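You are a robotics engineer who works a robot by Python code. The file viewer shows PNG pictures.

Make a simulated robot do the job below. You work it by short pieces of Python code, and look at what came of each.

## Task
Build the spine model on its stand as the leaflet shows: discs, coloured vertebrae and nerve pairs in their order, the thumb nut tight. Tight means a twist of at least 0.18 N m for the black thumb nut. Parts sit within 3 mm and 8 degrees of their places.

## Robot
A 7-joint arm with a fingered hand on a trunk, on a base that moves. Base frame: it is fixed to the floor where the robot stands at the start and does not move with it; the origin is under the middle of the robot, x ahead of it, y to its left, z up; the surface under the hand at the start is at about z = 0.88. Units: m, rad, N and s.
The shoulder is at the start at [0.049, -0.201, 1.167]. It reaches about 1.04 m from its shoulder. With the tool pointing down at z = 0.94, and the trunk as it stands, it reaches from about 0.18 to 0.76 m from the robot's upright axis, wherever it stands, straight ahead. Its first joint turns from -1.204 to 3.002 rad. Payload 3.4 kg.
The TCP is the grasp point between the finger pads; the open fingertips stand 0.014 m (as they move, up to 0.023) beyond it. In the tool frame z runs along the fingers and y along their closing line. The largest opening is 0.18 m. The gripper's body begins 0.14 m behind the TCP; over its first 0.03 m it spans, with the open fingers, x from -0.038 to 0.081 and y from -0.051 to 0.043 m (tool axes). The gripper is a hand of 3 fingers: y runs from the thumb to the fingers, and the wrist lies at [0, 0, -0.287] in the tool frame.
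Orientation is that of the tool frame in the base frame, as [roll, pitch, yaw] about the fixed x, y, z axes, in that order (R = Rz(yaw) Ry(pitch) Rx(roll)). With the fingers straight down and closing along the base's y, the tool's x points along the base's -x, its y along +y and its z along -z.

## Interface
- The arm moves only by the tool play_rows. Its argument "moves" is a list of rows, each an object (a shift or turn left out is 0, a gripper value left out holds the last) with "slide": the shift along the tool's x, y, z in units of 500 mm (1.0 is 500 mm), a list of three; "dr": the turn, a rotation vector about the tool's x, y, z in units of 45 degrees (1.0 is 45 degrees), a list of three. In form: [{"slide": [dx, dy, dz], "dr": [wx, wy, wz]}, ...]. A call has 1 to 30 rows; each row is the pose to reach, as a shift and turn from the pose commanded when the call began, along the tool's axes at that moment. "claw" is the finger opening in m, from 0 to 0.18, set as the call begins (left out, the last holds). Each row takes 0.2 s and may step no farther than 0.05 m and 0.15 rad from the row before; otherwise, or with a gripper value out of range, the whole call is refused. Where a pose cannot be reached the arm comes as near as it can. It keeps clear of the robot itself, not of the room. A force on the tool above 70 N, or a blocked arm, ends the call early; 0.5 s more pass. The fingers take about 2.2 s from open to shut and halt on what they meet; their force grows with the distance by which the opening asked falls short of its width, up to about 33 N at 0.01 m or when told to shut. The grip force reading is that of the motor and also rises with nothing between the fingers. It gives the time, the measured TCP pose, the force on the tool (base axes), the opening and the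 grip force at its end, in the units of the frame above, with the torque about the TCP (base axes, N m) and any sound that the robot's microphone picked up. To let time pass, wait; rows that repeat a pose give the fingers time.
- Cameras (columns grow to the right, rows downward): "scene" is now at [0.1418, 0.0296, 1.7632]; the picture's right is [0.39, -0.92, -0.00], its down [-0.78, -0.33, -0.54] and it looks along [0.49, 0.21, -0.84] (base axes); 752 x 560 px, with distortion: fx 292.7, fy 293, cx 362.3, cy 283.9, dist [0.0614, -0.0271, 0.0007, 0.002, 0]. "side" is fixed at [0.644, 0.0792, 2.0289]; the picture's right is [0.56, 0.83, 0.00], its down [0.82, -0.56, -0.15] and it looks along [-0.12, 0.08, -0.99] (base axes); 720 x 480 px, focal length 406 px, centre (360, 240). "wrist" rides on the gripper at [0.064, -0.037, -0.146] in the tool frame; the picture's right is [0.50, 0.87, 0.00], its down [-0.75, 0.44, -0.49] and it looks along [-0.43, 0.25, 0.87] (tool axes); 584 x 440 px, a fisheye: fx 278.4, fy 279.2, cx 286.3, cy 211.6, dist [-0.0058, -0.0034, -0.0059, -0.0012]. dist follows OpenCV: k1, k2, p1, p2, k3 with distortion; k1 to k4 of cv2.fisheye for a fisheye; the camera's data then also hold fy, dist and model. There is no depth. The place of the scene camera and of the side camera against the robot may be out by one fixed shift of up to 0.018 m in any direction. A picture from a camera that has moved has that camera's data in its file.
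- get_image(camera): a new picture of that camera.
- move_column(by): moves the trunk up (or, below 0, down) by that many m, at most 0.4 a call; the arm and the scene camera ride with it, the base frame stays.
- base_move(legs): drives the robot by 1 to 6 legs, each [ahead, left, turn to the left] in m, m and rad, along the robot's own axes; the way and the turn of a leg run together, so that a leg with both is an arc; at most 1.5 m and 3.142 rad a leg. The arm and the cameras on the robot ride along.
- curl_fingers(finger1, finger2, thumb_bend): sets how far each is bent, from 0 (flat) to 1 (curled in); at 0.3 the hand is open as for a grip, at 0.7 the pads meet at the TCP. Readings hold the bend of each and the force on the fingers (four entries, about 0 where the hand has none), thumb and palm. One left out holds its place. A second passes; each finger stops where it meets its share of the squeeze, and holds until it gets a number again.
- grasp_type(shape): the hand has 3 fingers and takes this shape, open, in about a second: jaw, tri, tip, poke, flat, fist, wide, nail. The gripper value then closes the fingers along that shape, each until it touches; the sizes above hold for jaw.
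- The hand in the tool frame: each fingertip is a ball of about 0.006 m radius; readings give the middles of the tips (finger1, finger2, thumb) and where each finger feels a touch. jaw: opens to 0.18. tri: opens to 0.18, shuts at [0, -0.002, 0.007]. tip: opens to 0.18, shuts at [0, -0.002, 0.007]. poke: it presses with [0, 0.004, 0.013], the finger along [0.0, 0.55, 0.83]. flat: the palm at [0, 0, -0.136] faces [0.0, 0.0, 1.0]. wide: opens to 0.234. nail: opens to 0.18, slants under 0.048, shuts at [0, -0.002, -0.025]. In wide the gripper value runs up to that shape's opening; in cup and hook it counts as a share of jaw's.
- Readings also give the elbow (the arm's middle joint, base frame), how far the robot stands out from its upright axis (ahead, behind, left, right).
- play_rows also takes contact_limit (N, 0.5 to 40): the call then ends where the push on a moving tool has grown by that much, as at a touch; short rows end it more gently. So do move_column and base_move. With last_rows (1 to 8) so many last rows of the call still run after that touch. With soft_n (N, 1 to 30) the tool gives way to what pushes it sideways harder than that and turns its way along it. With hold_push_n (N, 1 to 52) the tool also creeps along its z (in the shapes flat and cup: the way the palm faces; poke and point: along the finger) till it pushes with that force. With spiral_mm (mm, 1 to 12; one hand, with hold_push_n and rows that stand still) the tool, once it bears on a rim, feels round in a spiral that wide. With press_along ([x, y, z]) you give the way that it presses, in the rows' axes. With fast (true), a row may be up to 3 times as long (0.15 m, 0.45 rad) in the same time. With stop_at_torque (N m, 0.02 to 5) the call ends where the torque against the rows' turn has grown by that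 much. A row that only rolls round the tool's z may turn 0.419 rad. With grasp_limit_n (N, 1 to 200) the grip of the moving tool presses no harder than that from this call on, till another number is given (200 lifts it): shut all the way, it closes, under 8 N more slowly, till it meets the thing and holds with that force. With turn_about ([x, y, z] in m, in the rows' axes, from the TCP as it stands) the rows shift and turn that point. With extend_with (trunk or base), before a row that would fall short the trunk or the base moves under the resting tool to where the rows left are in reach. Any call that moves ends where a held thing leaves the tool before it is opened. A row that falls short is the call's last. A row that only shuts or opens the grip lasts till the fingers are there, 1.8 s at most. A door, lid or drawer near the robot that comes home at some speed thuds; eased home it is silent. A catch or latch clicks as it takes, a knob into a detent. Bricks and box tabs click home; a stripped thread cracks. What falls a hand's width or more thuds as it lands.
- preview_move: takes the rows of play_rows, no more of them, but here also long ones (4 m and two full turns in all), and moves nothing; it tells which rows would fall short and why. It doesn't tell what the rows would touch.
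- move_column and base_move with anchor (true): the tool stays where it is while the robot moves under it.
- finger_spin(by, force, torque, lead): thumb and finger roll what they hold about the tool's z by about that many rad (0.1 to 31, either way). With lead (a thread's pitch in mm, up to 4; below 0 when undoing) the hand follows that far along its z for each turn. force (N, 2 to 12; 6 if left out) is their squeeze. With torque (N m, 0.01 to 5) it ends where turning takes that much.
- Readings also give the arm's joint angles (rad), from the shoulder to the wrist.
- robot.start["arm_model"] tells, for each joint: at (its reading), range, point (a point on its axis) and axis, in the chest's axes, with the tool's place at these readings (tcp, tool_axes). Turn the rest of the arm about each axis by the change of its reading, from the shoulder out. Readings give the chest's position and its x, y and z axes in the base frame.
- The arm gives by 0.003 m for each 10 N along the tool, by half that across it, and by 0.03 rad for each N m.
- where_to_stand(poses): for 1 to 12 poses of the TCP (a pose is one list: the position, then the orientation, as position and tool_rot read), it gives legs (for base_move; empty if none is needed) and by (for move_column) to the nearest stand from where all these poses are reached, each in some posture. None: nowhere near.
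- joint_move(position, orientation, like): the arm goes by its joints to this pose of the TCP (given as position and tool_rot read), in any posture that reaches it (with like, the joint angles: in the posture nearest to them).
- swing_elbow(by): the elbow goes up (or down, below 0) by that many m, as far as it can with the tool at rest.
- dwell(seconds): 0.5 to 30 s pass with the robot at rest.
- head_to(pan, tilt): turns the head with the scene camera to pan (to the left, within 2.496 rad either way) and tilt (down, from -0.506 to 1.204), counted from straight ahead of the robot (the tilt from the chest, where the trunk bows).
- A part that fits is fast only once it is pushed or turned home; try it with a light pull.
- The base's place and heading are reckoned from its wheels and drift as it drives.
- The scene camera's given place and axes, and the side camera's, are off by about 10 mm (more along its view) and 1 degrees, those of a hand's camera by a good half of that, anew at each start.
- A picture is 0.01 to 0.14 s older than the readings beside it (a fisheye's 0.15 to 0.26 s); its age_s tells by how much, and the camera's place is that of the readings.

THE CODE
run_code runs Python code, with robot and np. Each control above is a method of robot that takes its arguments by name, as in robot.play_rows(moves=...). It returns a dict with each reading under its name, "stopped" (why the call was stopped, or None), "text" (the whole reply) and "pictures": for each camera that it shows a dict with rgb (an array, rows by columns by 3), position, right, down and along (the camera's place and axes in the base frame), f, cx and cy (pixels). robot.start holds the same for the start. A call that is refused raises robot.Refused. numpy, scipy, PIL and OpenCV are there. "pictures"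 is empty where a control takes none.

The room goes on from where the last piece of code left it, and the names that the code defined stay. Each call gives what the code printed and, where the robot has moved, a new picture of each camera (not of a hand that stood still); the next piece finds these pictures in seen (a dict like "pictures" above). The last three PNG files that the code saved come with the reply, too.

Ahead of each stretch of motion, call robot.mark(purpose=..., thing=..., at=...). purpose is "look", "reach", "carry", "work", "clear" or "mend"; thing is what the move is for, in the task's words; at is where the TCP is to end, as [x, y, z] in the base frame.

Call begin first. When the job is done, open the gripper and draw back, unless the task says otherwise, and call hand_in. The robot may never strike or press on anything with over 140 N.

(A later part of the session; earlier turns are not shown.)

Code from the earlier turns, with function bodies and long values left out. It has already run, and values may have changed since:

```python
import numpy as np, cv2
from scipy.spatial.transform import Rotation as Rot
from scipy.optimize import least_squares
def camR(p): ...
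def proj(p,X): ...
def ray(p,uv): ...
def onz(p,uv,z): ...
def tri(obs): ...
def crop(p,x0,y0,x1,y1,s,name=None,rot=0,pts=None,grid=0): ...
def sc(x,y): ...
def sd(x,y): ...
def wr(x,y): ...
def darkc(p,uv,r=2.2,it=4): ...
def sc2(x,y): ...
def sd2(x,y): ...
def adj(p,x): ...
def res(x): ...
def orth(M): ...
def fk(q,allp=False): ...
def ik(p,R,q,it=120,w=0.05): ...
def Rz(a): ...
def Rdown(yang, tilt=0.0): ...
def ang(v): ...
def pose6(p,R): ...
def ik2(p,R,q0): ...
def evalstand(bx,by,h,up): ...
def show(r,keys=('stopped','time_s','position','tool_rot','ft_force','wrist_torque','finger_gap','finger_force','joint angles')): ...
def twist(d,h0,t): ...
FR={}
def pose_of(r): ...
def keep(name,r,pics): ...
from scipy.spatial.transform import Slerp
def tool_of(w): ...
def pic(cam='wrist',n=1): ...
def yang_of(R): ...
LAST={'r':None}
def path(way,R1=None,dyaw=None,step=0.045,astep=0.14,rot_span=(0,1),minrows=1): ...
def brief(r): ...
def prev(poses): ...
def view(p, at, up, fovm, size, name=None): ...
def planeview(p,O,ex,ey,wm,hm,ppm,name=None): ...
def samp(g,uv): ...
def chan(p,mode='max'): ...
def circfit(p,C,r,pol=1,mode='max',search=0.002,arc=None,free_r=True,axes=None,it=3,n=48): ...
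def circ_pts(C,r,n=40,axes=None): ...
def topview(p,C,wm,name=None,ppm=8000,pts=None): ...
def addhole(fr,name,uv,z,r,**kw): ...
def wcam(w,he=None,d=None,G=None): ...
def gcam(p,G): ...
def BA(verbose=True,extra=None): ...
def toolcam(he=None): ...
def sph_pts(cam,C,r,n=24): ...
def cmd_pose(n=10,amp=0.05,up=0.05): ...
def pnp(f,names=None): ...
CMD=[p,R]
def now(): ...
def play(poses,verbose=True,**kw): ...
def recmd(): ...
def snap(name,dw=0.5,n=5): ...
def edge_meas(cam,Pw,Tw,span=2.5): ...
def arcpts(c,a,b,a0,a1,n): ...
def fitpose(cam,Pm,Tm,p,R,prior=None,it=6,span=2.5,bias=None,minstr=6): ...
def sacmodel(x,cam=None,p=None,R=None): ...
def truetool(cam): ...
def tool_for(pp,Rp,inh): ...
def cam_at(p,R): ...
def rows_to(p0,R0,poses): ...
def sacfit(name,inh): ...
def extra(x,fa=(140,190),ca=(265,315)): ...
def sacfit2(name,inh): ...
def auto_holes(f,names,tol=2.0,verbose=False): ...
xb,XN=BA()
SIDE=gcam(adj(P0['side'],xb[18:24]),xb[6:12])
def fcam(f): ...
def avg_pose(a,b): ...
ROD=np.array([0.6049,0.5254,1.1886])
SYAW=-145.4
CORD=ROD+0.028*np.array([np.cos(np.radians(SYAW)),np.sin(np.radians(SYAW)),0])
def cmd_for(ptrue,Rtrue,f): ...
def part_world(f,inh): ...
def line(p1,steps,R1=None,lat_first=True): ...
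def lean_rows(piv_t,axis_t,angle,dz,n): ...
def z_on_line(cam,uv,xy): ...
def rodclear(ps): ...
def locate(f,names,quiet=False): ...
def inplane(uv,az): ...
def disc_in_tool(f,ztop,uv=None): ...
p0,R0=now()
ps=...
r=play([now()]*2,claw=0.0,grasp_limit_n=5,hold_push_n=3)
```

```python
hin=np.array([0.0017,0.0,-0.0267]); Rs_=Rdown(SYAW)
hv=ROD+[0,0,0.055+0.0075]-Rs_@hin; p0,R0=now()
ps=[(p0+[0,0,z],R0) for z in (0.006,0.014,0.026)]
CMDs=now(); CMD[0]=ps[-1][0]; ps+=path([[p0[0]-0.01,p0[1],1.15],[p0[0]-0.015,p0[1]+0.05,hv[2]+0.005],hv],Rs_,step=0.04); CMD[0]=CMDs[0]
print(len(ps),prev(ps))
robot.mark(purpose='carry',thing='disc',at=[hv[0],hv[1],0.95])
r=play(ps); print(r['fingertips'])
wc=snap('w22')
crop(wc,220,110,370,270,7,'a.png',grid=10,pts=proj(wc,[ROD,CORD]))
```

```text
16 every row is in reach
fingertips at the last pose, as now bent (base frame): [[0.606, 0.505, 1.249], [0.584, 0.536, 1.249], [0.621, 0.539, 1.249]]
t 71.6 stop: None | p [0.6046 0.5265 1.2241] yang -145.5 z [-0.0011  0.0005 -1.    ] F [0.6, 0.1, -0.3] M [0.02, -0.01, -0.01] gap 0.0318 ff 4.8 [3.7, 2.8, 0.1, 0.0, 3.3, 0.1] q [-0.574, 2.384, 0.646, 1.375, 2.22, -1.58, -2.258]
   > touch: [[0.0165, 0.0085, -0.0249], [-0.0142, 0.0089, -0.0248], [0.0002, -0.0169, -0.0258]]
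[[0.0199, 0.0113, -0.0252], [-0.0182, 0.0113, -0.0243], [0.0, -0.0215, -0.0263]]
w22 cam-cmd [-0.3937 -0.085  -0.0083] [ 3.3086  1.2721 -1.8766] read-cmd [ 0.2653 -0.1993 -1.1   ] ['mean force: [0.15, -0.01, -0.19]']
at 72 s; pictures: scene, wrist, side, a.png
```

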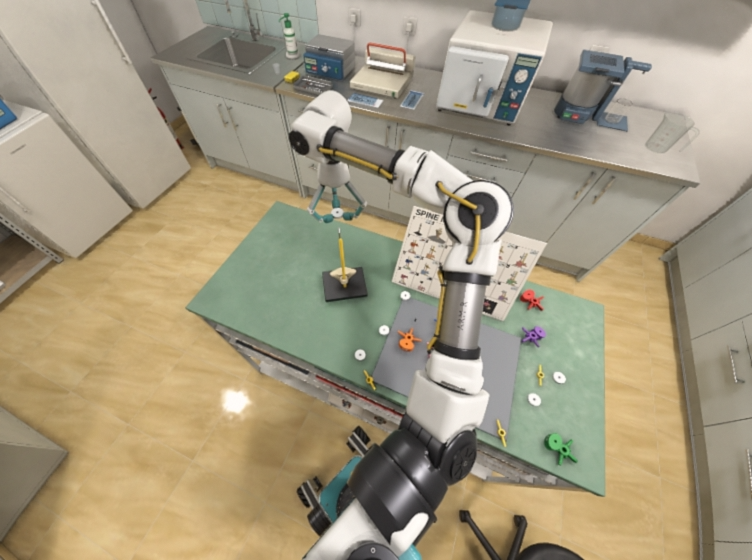

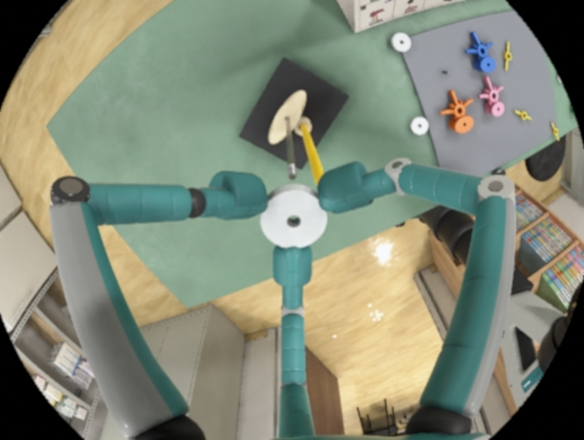

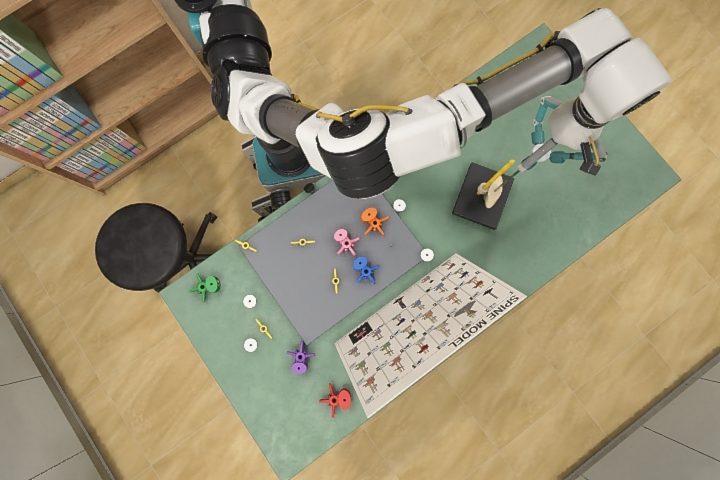

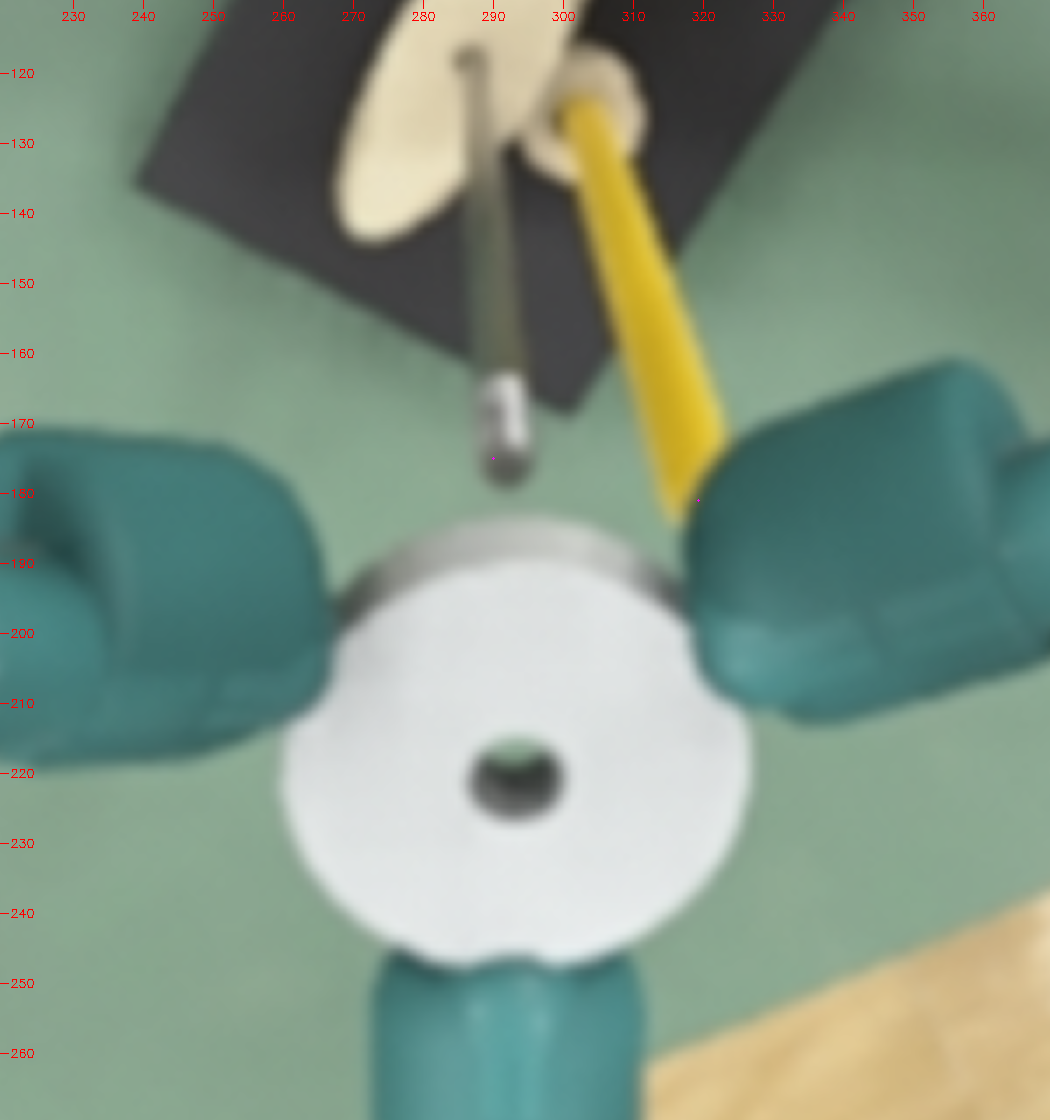

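```python
def tcam(f):
    q=dict(toolcam()); q['rgb']=FR[f]['pics']['wrist']['rgb']; return q
def best_pose(f):
    pt,Rt=tool_of(FR[f]['pics']['wrist']); pc,Rc=FR[f]['cmd']; return (pt+pc)/2,orth(Rt+Rc)
def bcam(f):
    q=cam_at(*best_pose(f)); q['rgb']=FR[f]['pics']['wrist']['rgb']; return q
def find_tip(f,uv=None,z=None,r=0.0026):
    c=bcam(f); z=ROD[2] if z is None else z
    C=ROD.copy() if uv is None else onz(c,uv,z)
    a=ang(C-c['position'])
    for k in range(3):
        P,T_=arcpts(C,r,r,a-115,a+115,20); u,nrm,off,stg=edge_meas(c,P,T_,2.5 if k==0 else 1.6); tg=u+nrm*off[:,None]; wt=np.clip(stg/10,0,1)
        so=least_squares(lambda x:wt*((proj(c,P+[x[0],x[1],0])-tg)*nrm).sum(1),[0,0],loss='soft_l1',f_scale=0.2,x_scale=1e-3); C=C+[so.x[0],so.x[1],0]
    print('tip',C,proj(c,C)[0],'vs ROD',(C-ROD)[:2]*1e3,'res %.2f'%np.sqrt(np.mean(so.fun**2))); return C
def find_hole(f,hin,r=0.0033,pol=1,**kw):
    q=tcam(f); C,rr,e=circfit(q,hin,r,pol=pol,**kw); print('hole in tool',C*1e3,'r %.2f e %.2f'%(rr*1e3,e)); return C
hin=find_hole('w22',hin); Co,ro,e=circfit(tcam('w22'),hin,0.0177,pol=-1,mode='min',arc=[(-55,-5),(65,110),(190,235)]); print(Co*1e3,ro,e)
tip=find_tip('w22',(291.8,176))
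pb,Rb=best_pose('w22'); d=tip-(pb+Rb@hin); print('offset',d*1e3)
tg=CMD[0]+[d[0],d[1],0]; gap=-d[2]-0.0075
r=play(line(tg,[0.012,0.02,0.012,gap-0.044-0.004]))
r=play(line(tg,[0.0015]*8+[0.003]*2),contact_limit=1.5)
wc=snap('w23',dw=0)
crop(wc,220,130,370,290,6,'a.png',grid=10)
```

```text
hole in tool [  1.8212  -0.0107 -26.7   ] r 3.30 e 0.32
[  2.1253  -0.1611 -26.7   ] 0.01740421554098846 0.07421645000531642
tip [0.6039 0.5244 1.1886] [291.9749 175.816 ] vs ROD [-0.9667 -1.0218] res 0.44
offset [ -0.8631  -0.8405 -62.4927]
t 73.4 stop: None | p [0.6043 0.5266 1.1741] yang -145.5 z [-0.0001  0.0012 -1.    ] F [0.4, -0.1, -0.3] M [-0.02, -0.01, -0.02] gap 0.0317 ff 5.1 [3.9, 3.4, 0.0, 0.0, 4.1, 0.0] q [-0.6, 2.337, 0.621, 1.477, 2.176, -1.485, -2.215]
   > touch: [[0.0156, 0.0079, -0.0248], [-0.0151, 0.0076, -0.0246], [0.0011, -0.0169, -0.0257]]
t 75.8 stop: None | p [0.6022 0.5251 1.1548] yang -145.5 z [-0.0012  0.0028 -1.    ] F [-0.3, 0.5, 0.2] M [0.01, 0.01, 0.01] gap 0.0318 ff 5.3 [4.6, 3.1, 0.0, 0.0, 4.0, 0.0] q [-0.606, 2.332, 0.592, 1.504, 2.171, -1.44, -2.211]
   > touch: [[0.0154, 0.0078, -0.026], [-0.0147, 0.0097, -0.0244], [0.0005, -0.0168, -0.0261]]
w23 cam-cmd [ 0.3564 -2.5709  0.4028] [ 1.782  -0.6987 -1.8338] read-cmd [-0.8716 -0.8588 -0.6073] []
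at 76 s; pictures: scene, wrist, side, a.png
```

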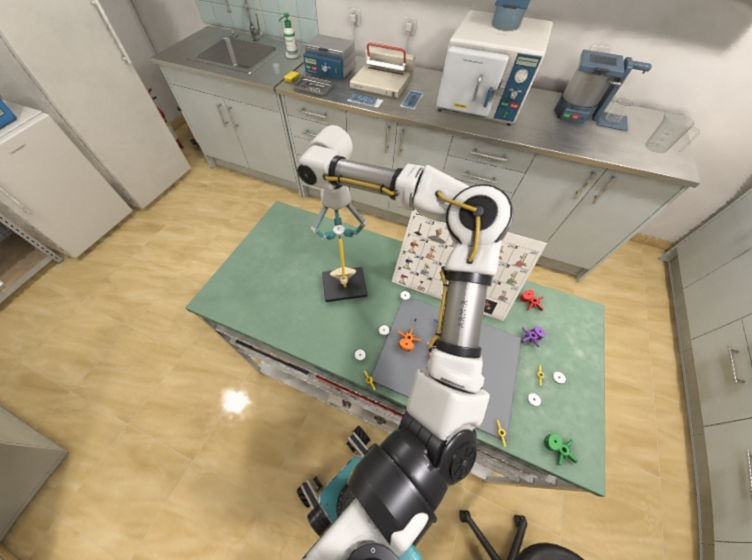

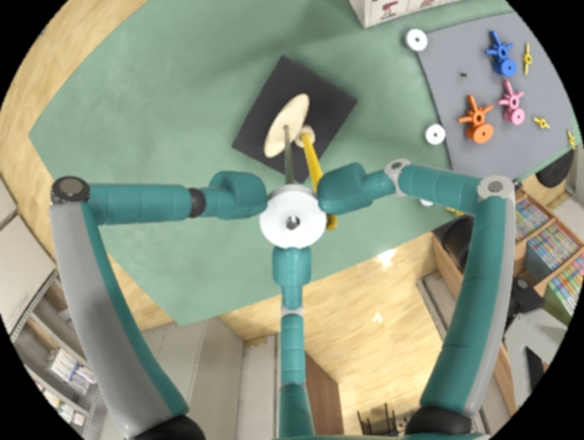

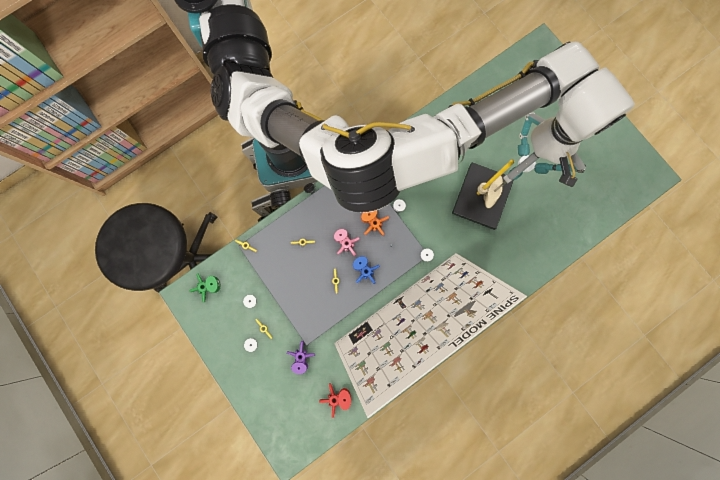

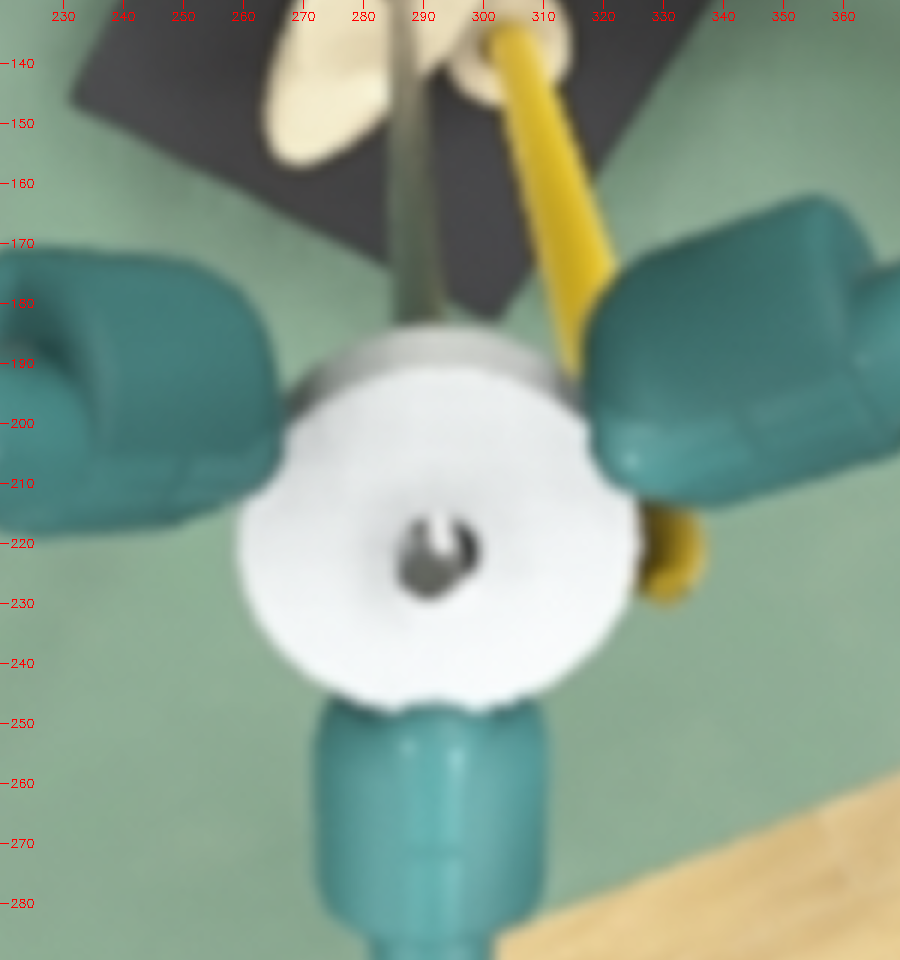

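```python
tg=ROD-Rs_@hin
r=play(line(tg,[0.008,0.016,0.02,0.02,0.012]))
D=CMD[0][2]-(ROD[2]-0.131); print(D)
r=play(line(tg,[D/5]*5),contact_limit=3)
wc=snap('w24',dw=0)
```

```text
t 77.2 stop: None | p [0.6048 0.5268 1.0797] yang -145.5 z [-0.0001  0.0012 -1.    ] F [0.6, 0.2, 0.5] M [-0.02, 0.02, 0.01] gap 0.0319 ff 4.8 [4.1, 3.1, 0.0, 0.0, 3.9, 0.0] q [-0.689, 2.29, 0.56, 1.588, 2.1, -1.304, -2.169]
   > touch: [[0.0162, 0.0078, -0.0255], [-0.015, 0.0094, -0.0247], [0.0007, -0.0175, -0.0263]]
0.021807319005859416
t 78.7 stop: None | p [0.6033 0.527  1.0575] yang -145.5 z [-0.0001  0.0012 -1.    ] F [0.6, 0.2, 0.0] M [-0.04, 0.01, 0.0] gap 0.0314 ff 5.2 [4.1, 3.1, 0.0, 0.1, 3.8, 0.1] q [-0.719, 2.283, 0.553, 1.606, 2.079, -1.264, -2.155]
   > touch: [[0.0159, 0.0082, -0.0248], [-0.0149, 0.009, -0.0248], [0.0005, -0.0172, -0.0262]]
w24 cam-cmd [0.3039 0.253  0.0317] [ 0.8375  0.0728 -3.2715] read-cmd [-0.557  0.107 -0.1  ] []
at 79 s; pictures: scene, wrist, side
```

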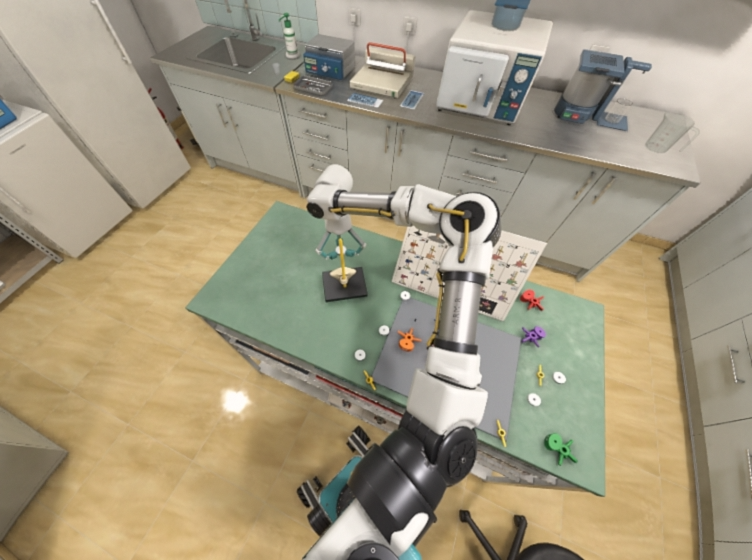

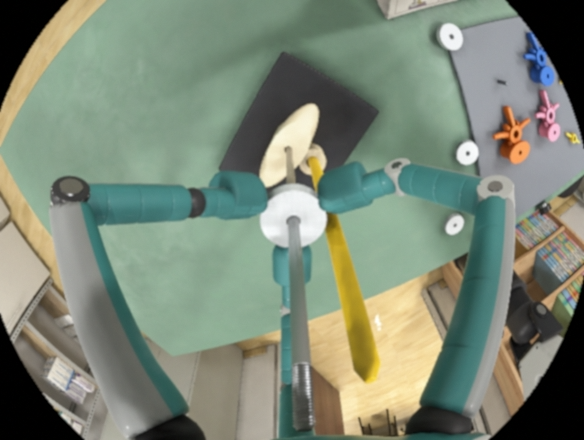

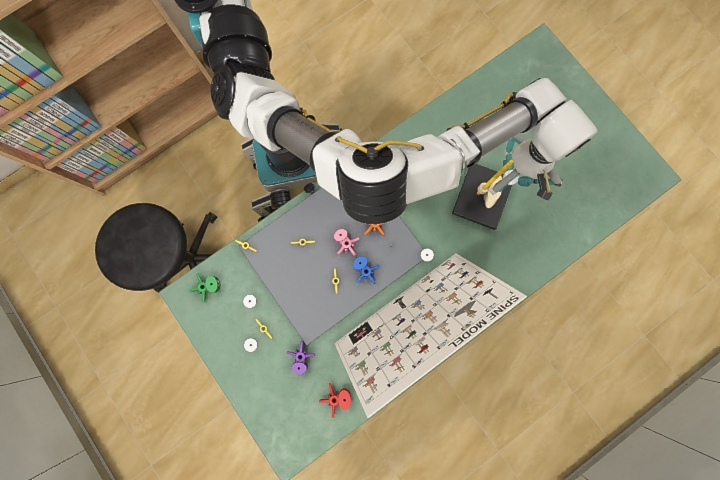

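```python
s_=pic('scene',6); sd_=pic('side',6)
def scene_cal(s_,names):
    c=gcam(adj(s_,xb[12:18]),np.zeros(6))
    # mount error lies in the camera frame; refine on known holes
    for k in range(2):
        uv=np.array([darkc(c,proj(c,XN[n])[0],1.6) for n in names]); Xs=np.array([XN[n] for n in names])
        so=least_squares(lambda x:np.r_[(proj(adj(c,x),Xs)-uv).ravel()/0.25,x[:3]/0.01,x[3:]/0.015],np.zeros(6),loss='soft_l1',x_scale=1e-3); c=adj(c,so.x)
    print('scene',so.x,np.round(so.fun[:-6]*0.25,1)); return c
def scene_cal2(s_,obs):
    Xs=np.array([XN[n] for n in obs]); uv=np.array(list(obs.values()),float)
    so=least_squares(lambda x:np.r_[(proj(adj(s_,x),Xs)-uv).ravel()/0.4,x[:3]/0.012,x[3:]/0.02],np.zeros(6),loss='soft_l1',x_scale=1e-3)
    print('scene',so.x,np.round(so.fun[:-6]*0.4,1)); return adj(s_,so.x)
ob={n:darkc(s_,uv,1.6) for n,uv in dict(dD=(360,354.5),dC=(384,330),dA=(405,295.5),dE=(533.5,399),dF=(558.5,377.5),gr_r=(553.5,441),or_r=(405.5,344)).items()}
SC=scene_cal2(s_,ob); SD=dict(SIDE); SD['rgb']=sd_['rgb']
crop(SC,480,225,570,360,8,'a.png',grid=10,pts=proj(SC,[XN[n] for n in ('rd_r','rd_c','pu_r','pu_c','l1')]))
crop(SD,280,325,400,440,8,'b.png',grid=10,pts=proj(SD,[XN[n] for n in ('rd_r','rd_c','pu_r','pu_c','l1')]))
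```

```text
scene [ 0.0157  0.0056 -0.0153  0.0003 -0.0015 -0.0152] [-0.1 -0.3  0.1  0.1  0.   0.4  0.2 -0.   0.  -0.  -0.1 -0.  -0.  -0. ]
at 79 s; pictures: a.png, b.png
```

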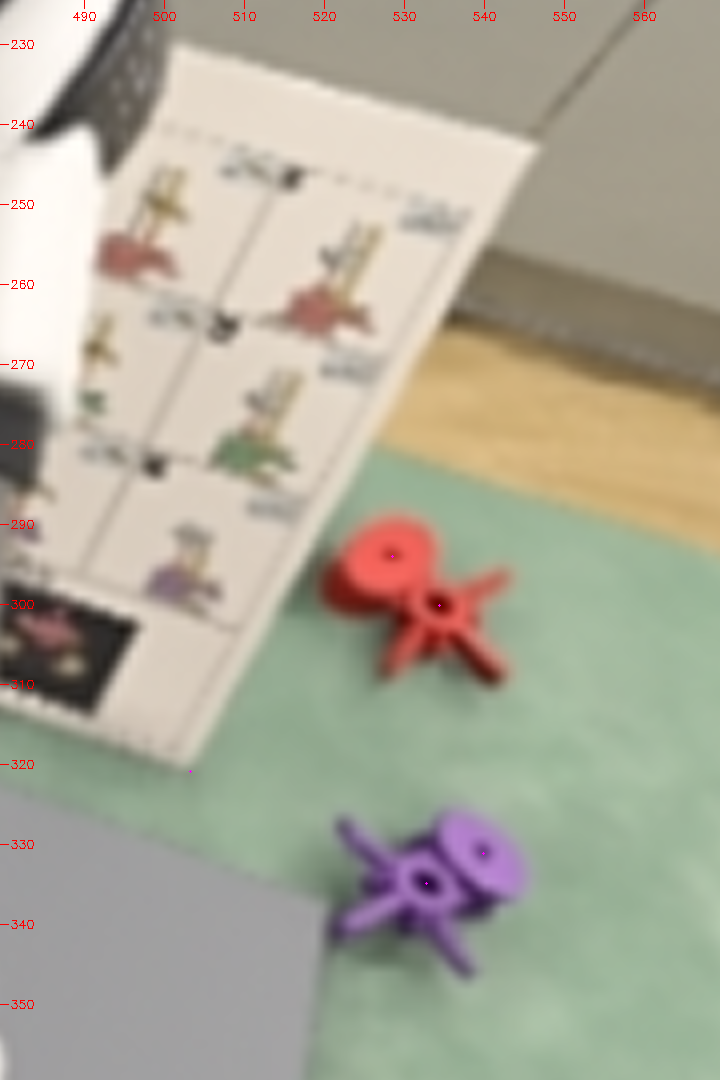

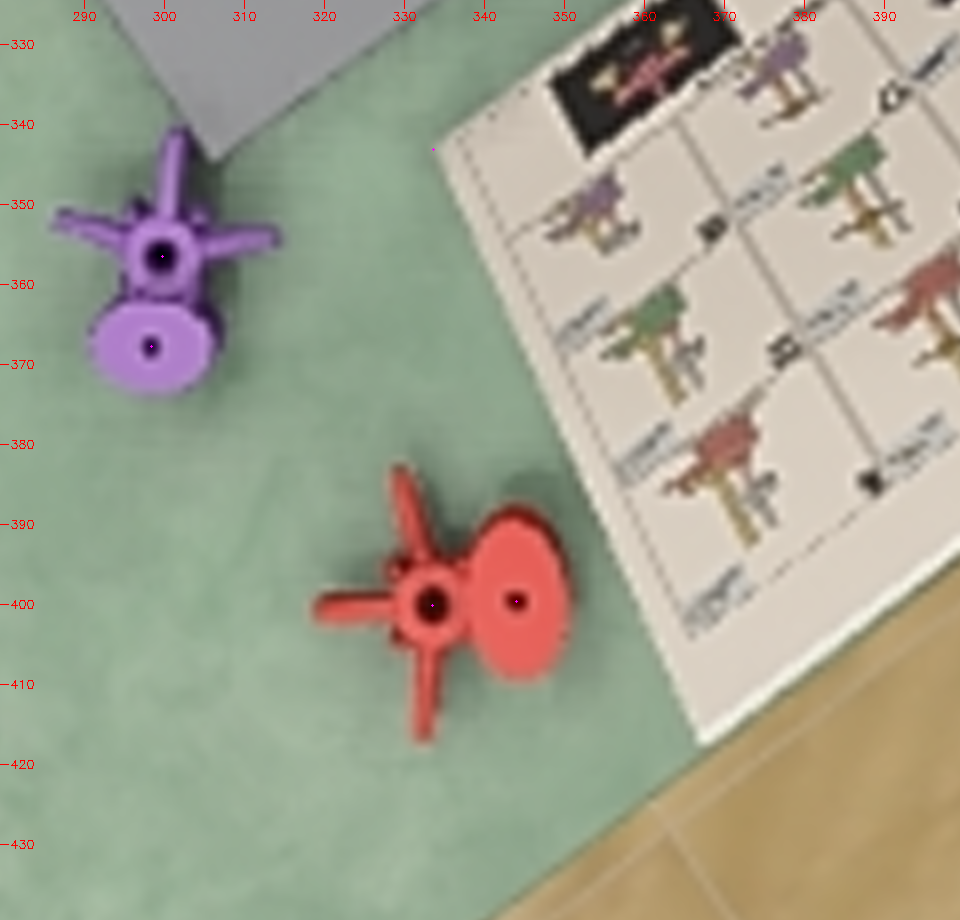

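```python
LTR,e=tri([(SC,np.array([547,242.6])),(SD,np.array([367.2,417.8]))]); print('top right',LTR,e)
LBR=XN['l1']; LBL=XN['l2']; LTL=LTR+LBL-LBR; print(LBR,LBL,LTL)
def leaf_dist(P):
    P=np.atleast_2d(P); u=LBL-LBR; v=LTR-LBR
    a=np.clip((P-LBR)@u/(u@u),0,1); b=np.clip((P-LBR-a[:,None]*u)@v/(v@v),0,1)
    return np.linalg.norm(P-LBR-a[:,None]*u-b[:,None]*v,axis=1)-0.003
def hand_spheres(rt=0.035,kn=0.072):
    S=[]
    for az in (30,150,270):
        e=np.array([np.cos(np.radians(az)),np.sin(np.radians(az)),0])
        pts=[(rt,0.007,0.007),(rt+0.02,-0.022,0.008),(kn,-0.066,0.011),(0.033,-0.137,0.013)]
        for (a,b) in zip(pts[:-1],pts[1:]):
            for t in np.linspace(0,1,6): q=np.array(a)*(1-t)+np.array(b)*t; S.append(list(e*q[0]+[0,0,q[1]])+[q[2]])
    for z in np.arange(-0.17,-0.23,-0.01): S.append([0,0,z,0.046])
    for z in (-0.27,-0.29,-0.31): S.append([0,0,z,0.068])
    S.append([0.066,-0.038,-0.158,0.022])
    return np.array(S)
def leaf_clear(p,R,S=None):
    S=hand_spheres() if S is None else S; d=leaf_dist(p+S[:,:3]@R.T)-S[:,3]; i=d.argmin(); return round(float(d[i]),4),S[i,:3]
pr=XN['rd_r'].copy(); pr[2]=0.904
for ya in (241,121,1):
    print(ya,leaf_clear(pr,Rdown(ya)))
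    for t in (4,8):
        R=Rot.from_euler('x',np.radians(t)).as_matrix()@Rdown(ya); print('   lean',t,R[:,2],leaf_clear(pr,R))
p0,R0=now()
for ya,dy in ((241,26),(121,-94),(1,-214)):
    way=[(p0+[0,0,0.14],R0)]+[(np.array(q),Rdown(215+dy*f)) for q,f in (([0.6,0.3,1.2],.3),([0.65,0.0,1.1],.6),([0.75,-0.2,1.0],.9),([0.81,-0.17,0.96],1),(pr,1))]
    print(ya,prev(way))
```

```text
top right [ 0.854  -0.0556  1.1447] [array([-0.13, -0.05]), array([-0.17,  0.07])]
[ 0.7031 -0.0611  0.8842] [0.6858 0.3594 0.8837] [0.8368 0.3649 1.1442]
241 (-0.0028, array([ 0.  ,  0.  , -0.27]))
   lean 4 [ 0.      0.0698 -0.9976] (0.0139, array([ 0.  ,  0.  , -0.27]))
   lean 8 [ 0.      0.1392 -0.9903] (0.0309, array([ 0.  ,  0.  , -0.27]))
121 (-0.0028, array([ 0.  ,  0.  , -0.27]))
   lean 4 [ 0.      0.0698 -0.9976] (0.0139, array([ 0.  ,  0.  , -0.27]))
   lean 8 [ 0.      0.1392 -0.9903] (0.0309, array([ 0.  ,  0.  , -0.27]))
1 (-0.0192, array([ 0.066, -0.038, -0.158]))
   lean 4 [ 0.      0.0698 -0.9976] (-0.0161, array([ 0.066, -0.038, -0.158]))
   lean 8 [ 0.      0.1392 -0.9903] (-0.0069, array([ 0.066, -0.038, -0.158]))
241 would fall short: row 3, 4, 5, 6 (row 3: joint 6, 7 at its end (1 is at the shoulder); short by 0.004 m and 0.0 rad; another posture of the arm reaches the last pose; with extend_with the robot looks for a place from which the rows are in reach)
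fingertips at the last pose, as now bent (base frame): [[0.849, -0.134, 0.929], [0.816, -0.116, 0.929], [0.848, -0.097, 0.93]]
121 every row is in reach
fingertips at the last pose, as now bent (base frame): [[0.816, -0.116, 0.929], [0.848, -0.096, 0.929], [0.849, -0.133, 0.93]]
1 every row is in reach
fingertips at the last pose, as now bent (base frame): [[0.848, -0.096, 0.929], [0.849, -0.134, 0.929], [0.817, -0.116, 0.93]]
at 79 s; pictures: scene, wrist, side
```

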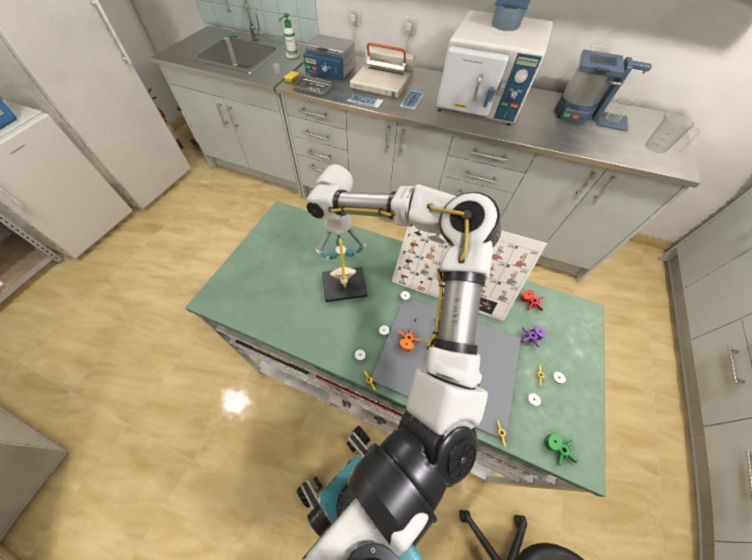

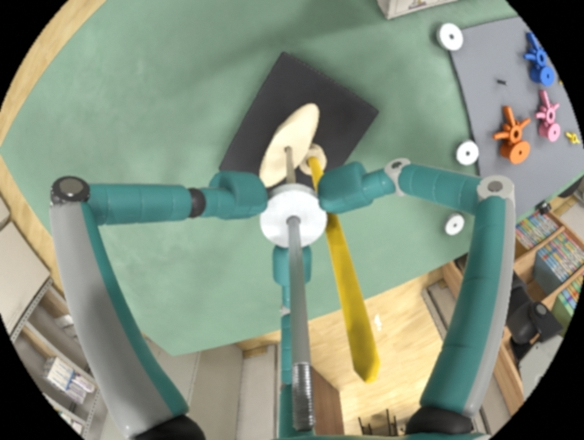

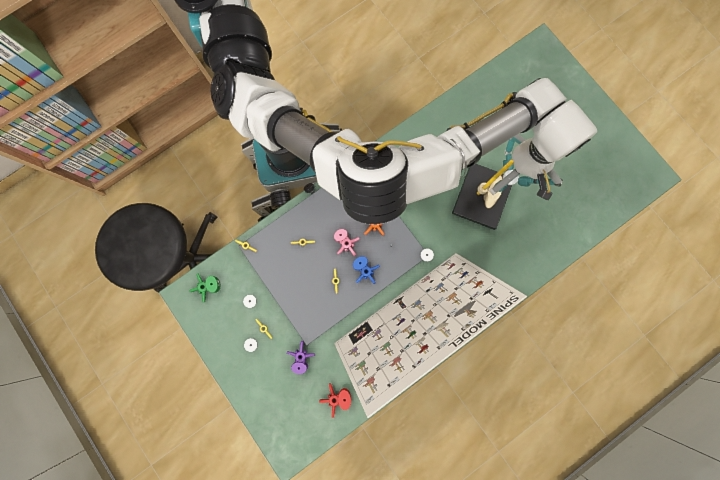

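```python
robot.mark(purpose='clear',thing='disc',at=list(CMD[0]))
r=robot.grasp_type(shape='jaw'); LAST['r']=r; brief(r)
wc=snap('w25',dw=0)
crop(wc,230,80,360,220,7,'a.png',grid=10,pts=proj(wc,circ_pts([ROD[0],ROD[1],0.9665],0.0177)))
```

```text
t 79.6 stop: None | p [0.603  0.527  1.0576] yang -145.5 z [-0.0012  0.0028 -1.    ] F [-1.8, 0.1, 0.4] M [0.01, 0.0, 0.01] gap 0.1744 ff 0.0 [0.0, 0.1, 0.0, 0.0, 0.0, 0.0] q [-0.719, 2.283, 0.553, 1.606, 2.079, -1.264, -2.155]
   > heard: thud
w25 cam-cmd [-0.0337  0.2503  0.0703] [ 1.5186  0.3224 -3.2342] read-cmd [-0.857  0.107  0.   ] []
at 80 s; pictures: scene, wrist, side, a.png
```

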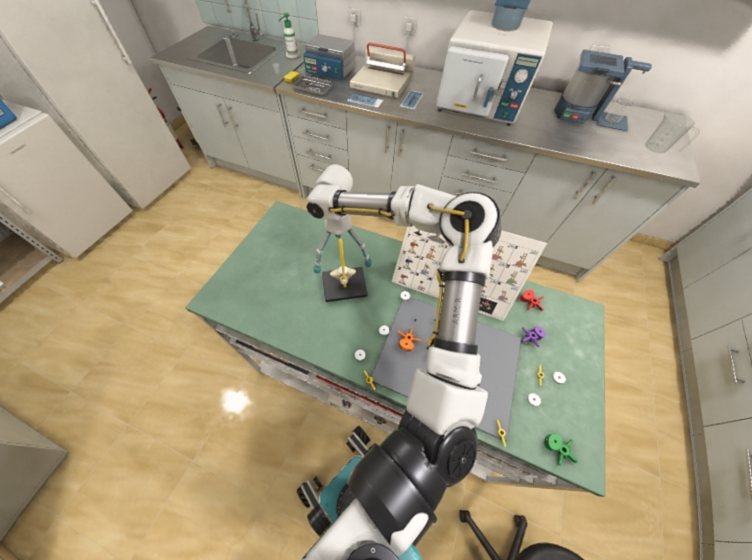

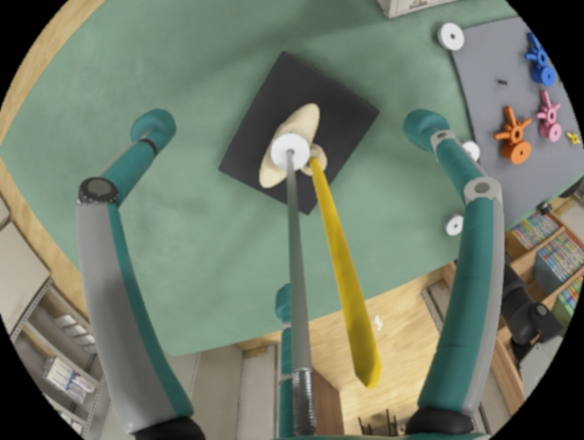

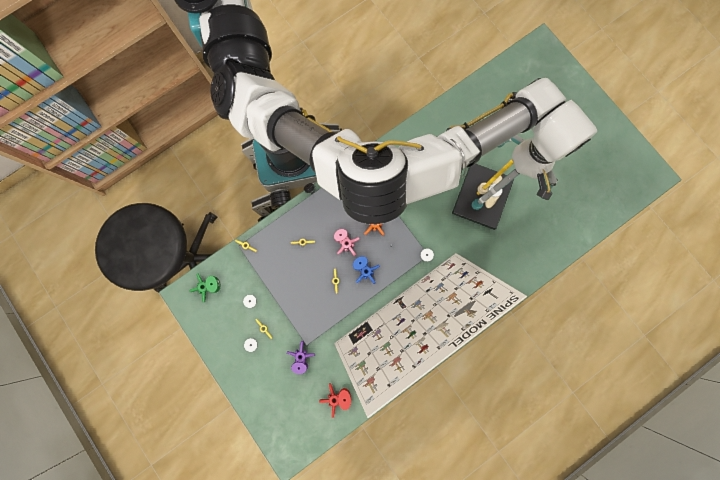

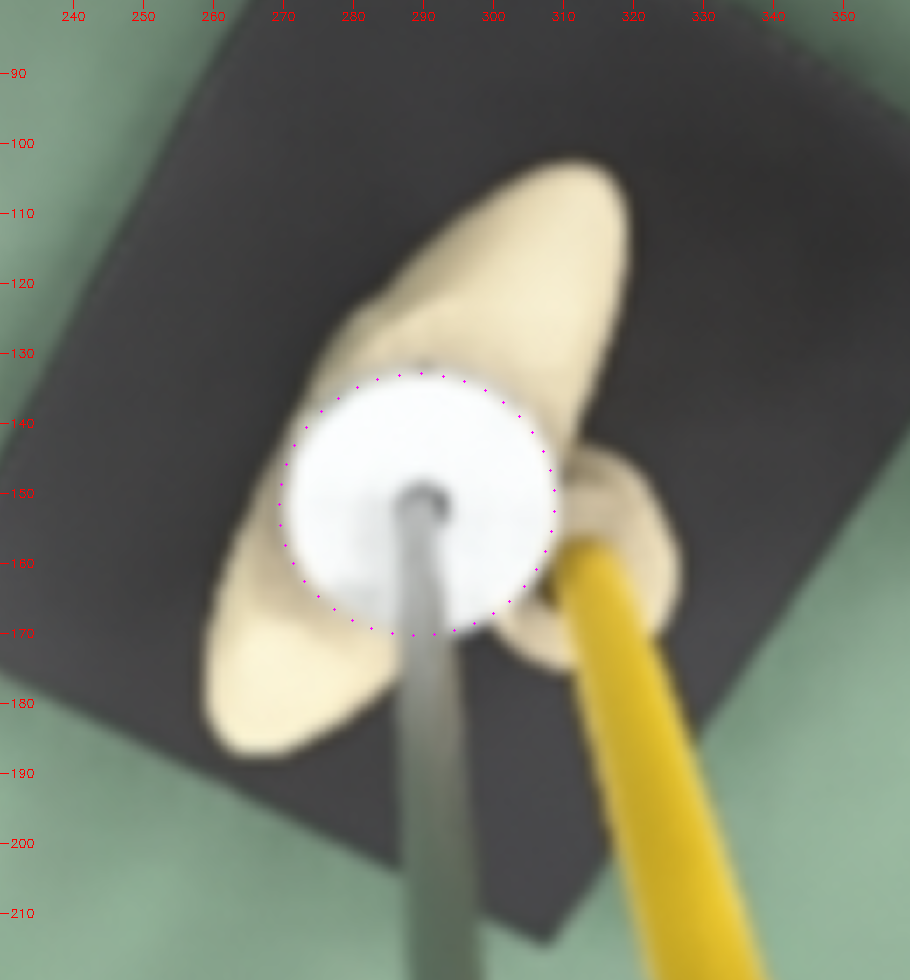

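```python
def stand_clear(p,R,S):
    W=p+S[:,:3]@R.T; m=9
    for Pt,rr in ((ROD,0.003),(CORD,0.005)):
        d=np.sqrt(((W[:,:2]-Pt[:2])**2).sum(1)+np.clip(W[:,2]-Pt[2],0,None)**2)-rr-S[:,3]; m=min(m,d.min())
    return round(float(m),3)
def dense(ps):
    out=[]; a=now()
    for b in ps:
        out+=[((a[0]+b[0])/2,orth(a[1]+b[1])),b]; a=b
    return out
def check(ps,rts=(0.096,0.05,0.035)):
    for rt in rts:
        S=hand_spheres(rt,0.064+(rt-0.024)*0.3)
        print(' r',rt,'stand',min(stand_clear(p,R,S) for p,R in dense(ps)[1:]),'leaf',min(leaf_clear(p,R,S)[0] for p,R in dense(ps)))
def ease(ps,k=2):
    """soften the end of a path so that the trunk does not sway"""
    a=ps[-2] if len(ps)>1 else now(); b=ps[-1]; sl=Slerp([0,1],Rot.from_matrix([a[1],b[1]]))
    fs=[0.6,0.88,1.0] if k==2 else [0.75,1.0]
    return ps[:-1]+[(a[0]+(b[0]-a[0])*f,sl(f).as_matrix()) for f in fs]
rdyaw=ang(XN['rd_c']-XN['rd_r']); print(rdyaw)
Rred=Rot.from_euler('x',np.radians(8)).as_matrix()@Rdown(rdyaw+240)
p0,R0=now(); hv=np.array([0.825,-0.155,0.96])
ps=ease(path([p0+[0,0,0.07],p0+[0.01,-0.15,0.09],[0.66,0.0,1.10],[0.74,-0.19,1.02],hv],Rred,rot_span=(0.2,0.85),step=0.048))
print(len(ps),prev(ps)); check(ps[:8],(0.096,0.06)); check(ps[8:],(0.05,0.036))
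```

```text
-118.54014195646732
22 every row is in reach
fingertips at the last pose, as now bent (base frame): [[0.731, -0.156, 0.952], [0.869, -0.073, 0.964], [0.872, -0.232, 0.941]]
 r 0.096 stand 0.014 leaf 0.0715
 r 0.06 stand 0.014 leaf 0.1032
 r 0.05 stand 0.25 leaf 0.0401
 r 0.036 stand 0.254 leaf 0.0495
at 80 s; pictures: scene, wrist, side
```

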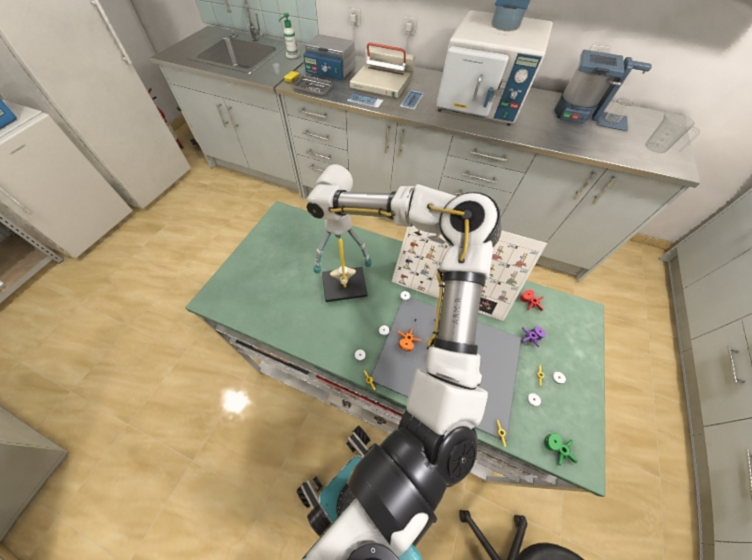

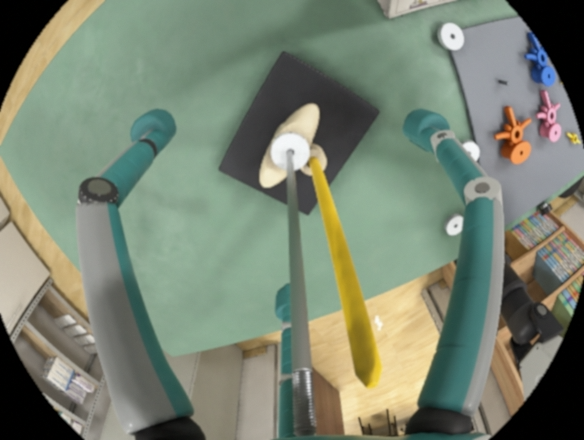

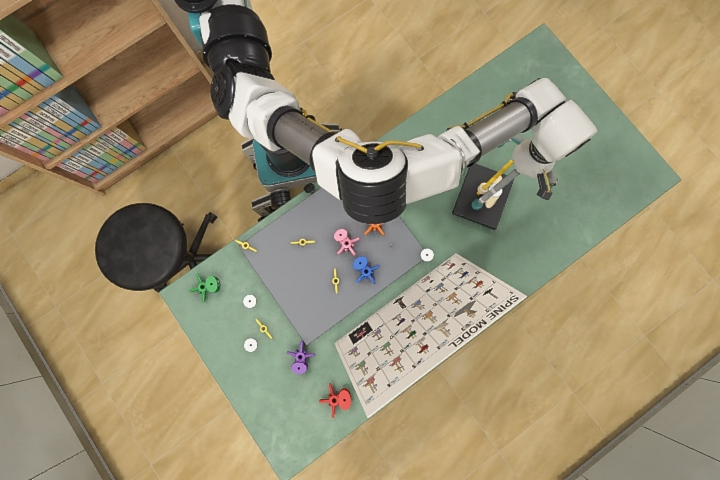

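```python
check(ps[8:],(0.061,))
robot.mark(purpose='reach',thing='red vertebra',at=[0.838,-0.115,0.904])
r=play(ps,claw=0.11)
wc=snap('w26')
crop(wc,190,110,390,290,6,'a.png',grid=10,pts=proj(wc,[XN['rd_r'],XN['rd_c']]))
```

```text
r 0.061 stand 0.242 leaf 0.0301
t 84.8 stop: None | p [ 0.8239 -0.1574  0.96  ] yang 121.7 z [ 0.0018  0.1406 -0.9901] F [0.1, -0.2, -0.4] M [0.02, 0.02, 0.0] gap 0.11 ff 0.0 [0.0, 0.1, 0.0, 0.0, 0.0, 0.1] q [1.164, 2.03, -1.546, 1.035, 2.063, -1.332, -1.997]
w26 cam-cmd [-1.3625 -2.6084  1.6002] [ 1.7022 -4.0052  0.4715] read-cmd [-1.3 -2.7  0.2] ['mean force: [-0.05, -0.28, -0.07]']
at 85 s; pictures: scene, wrist, side, a.png
```

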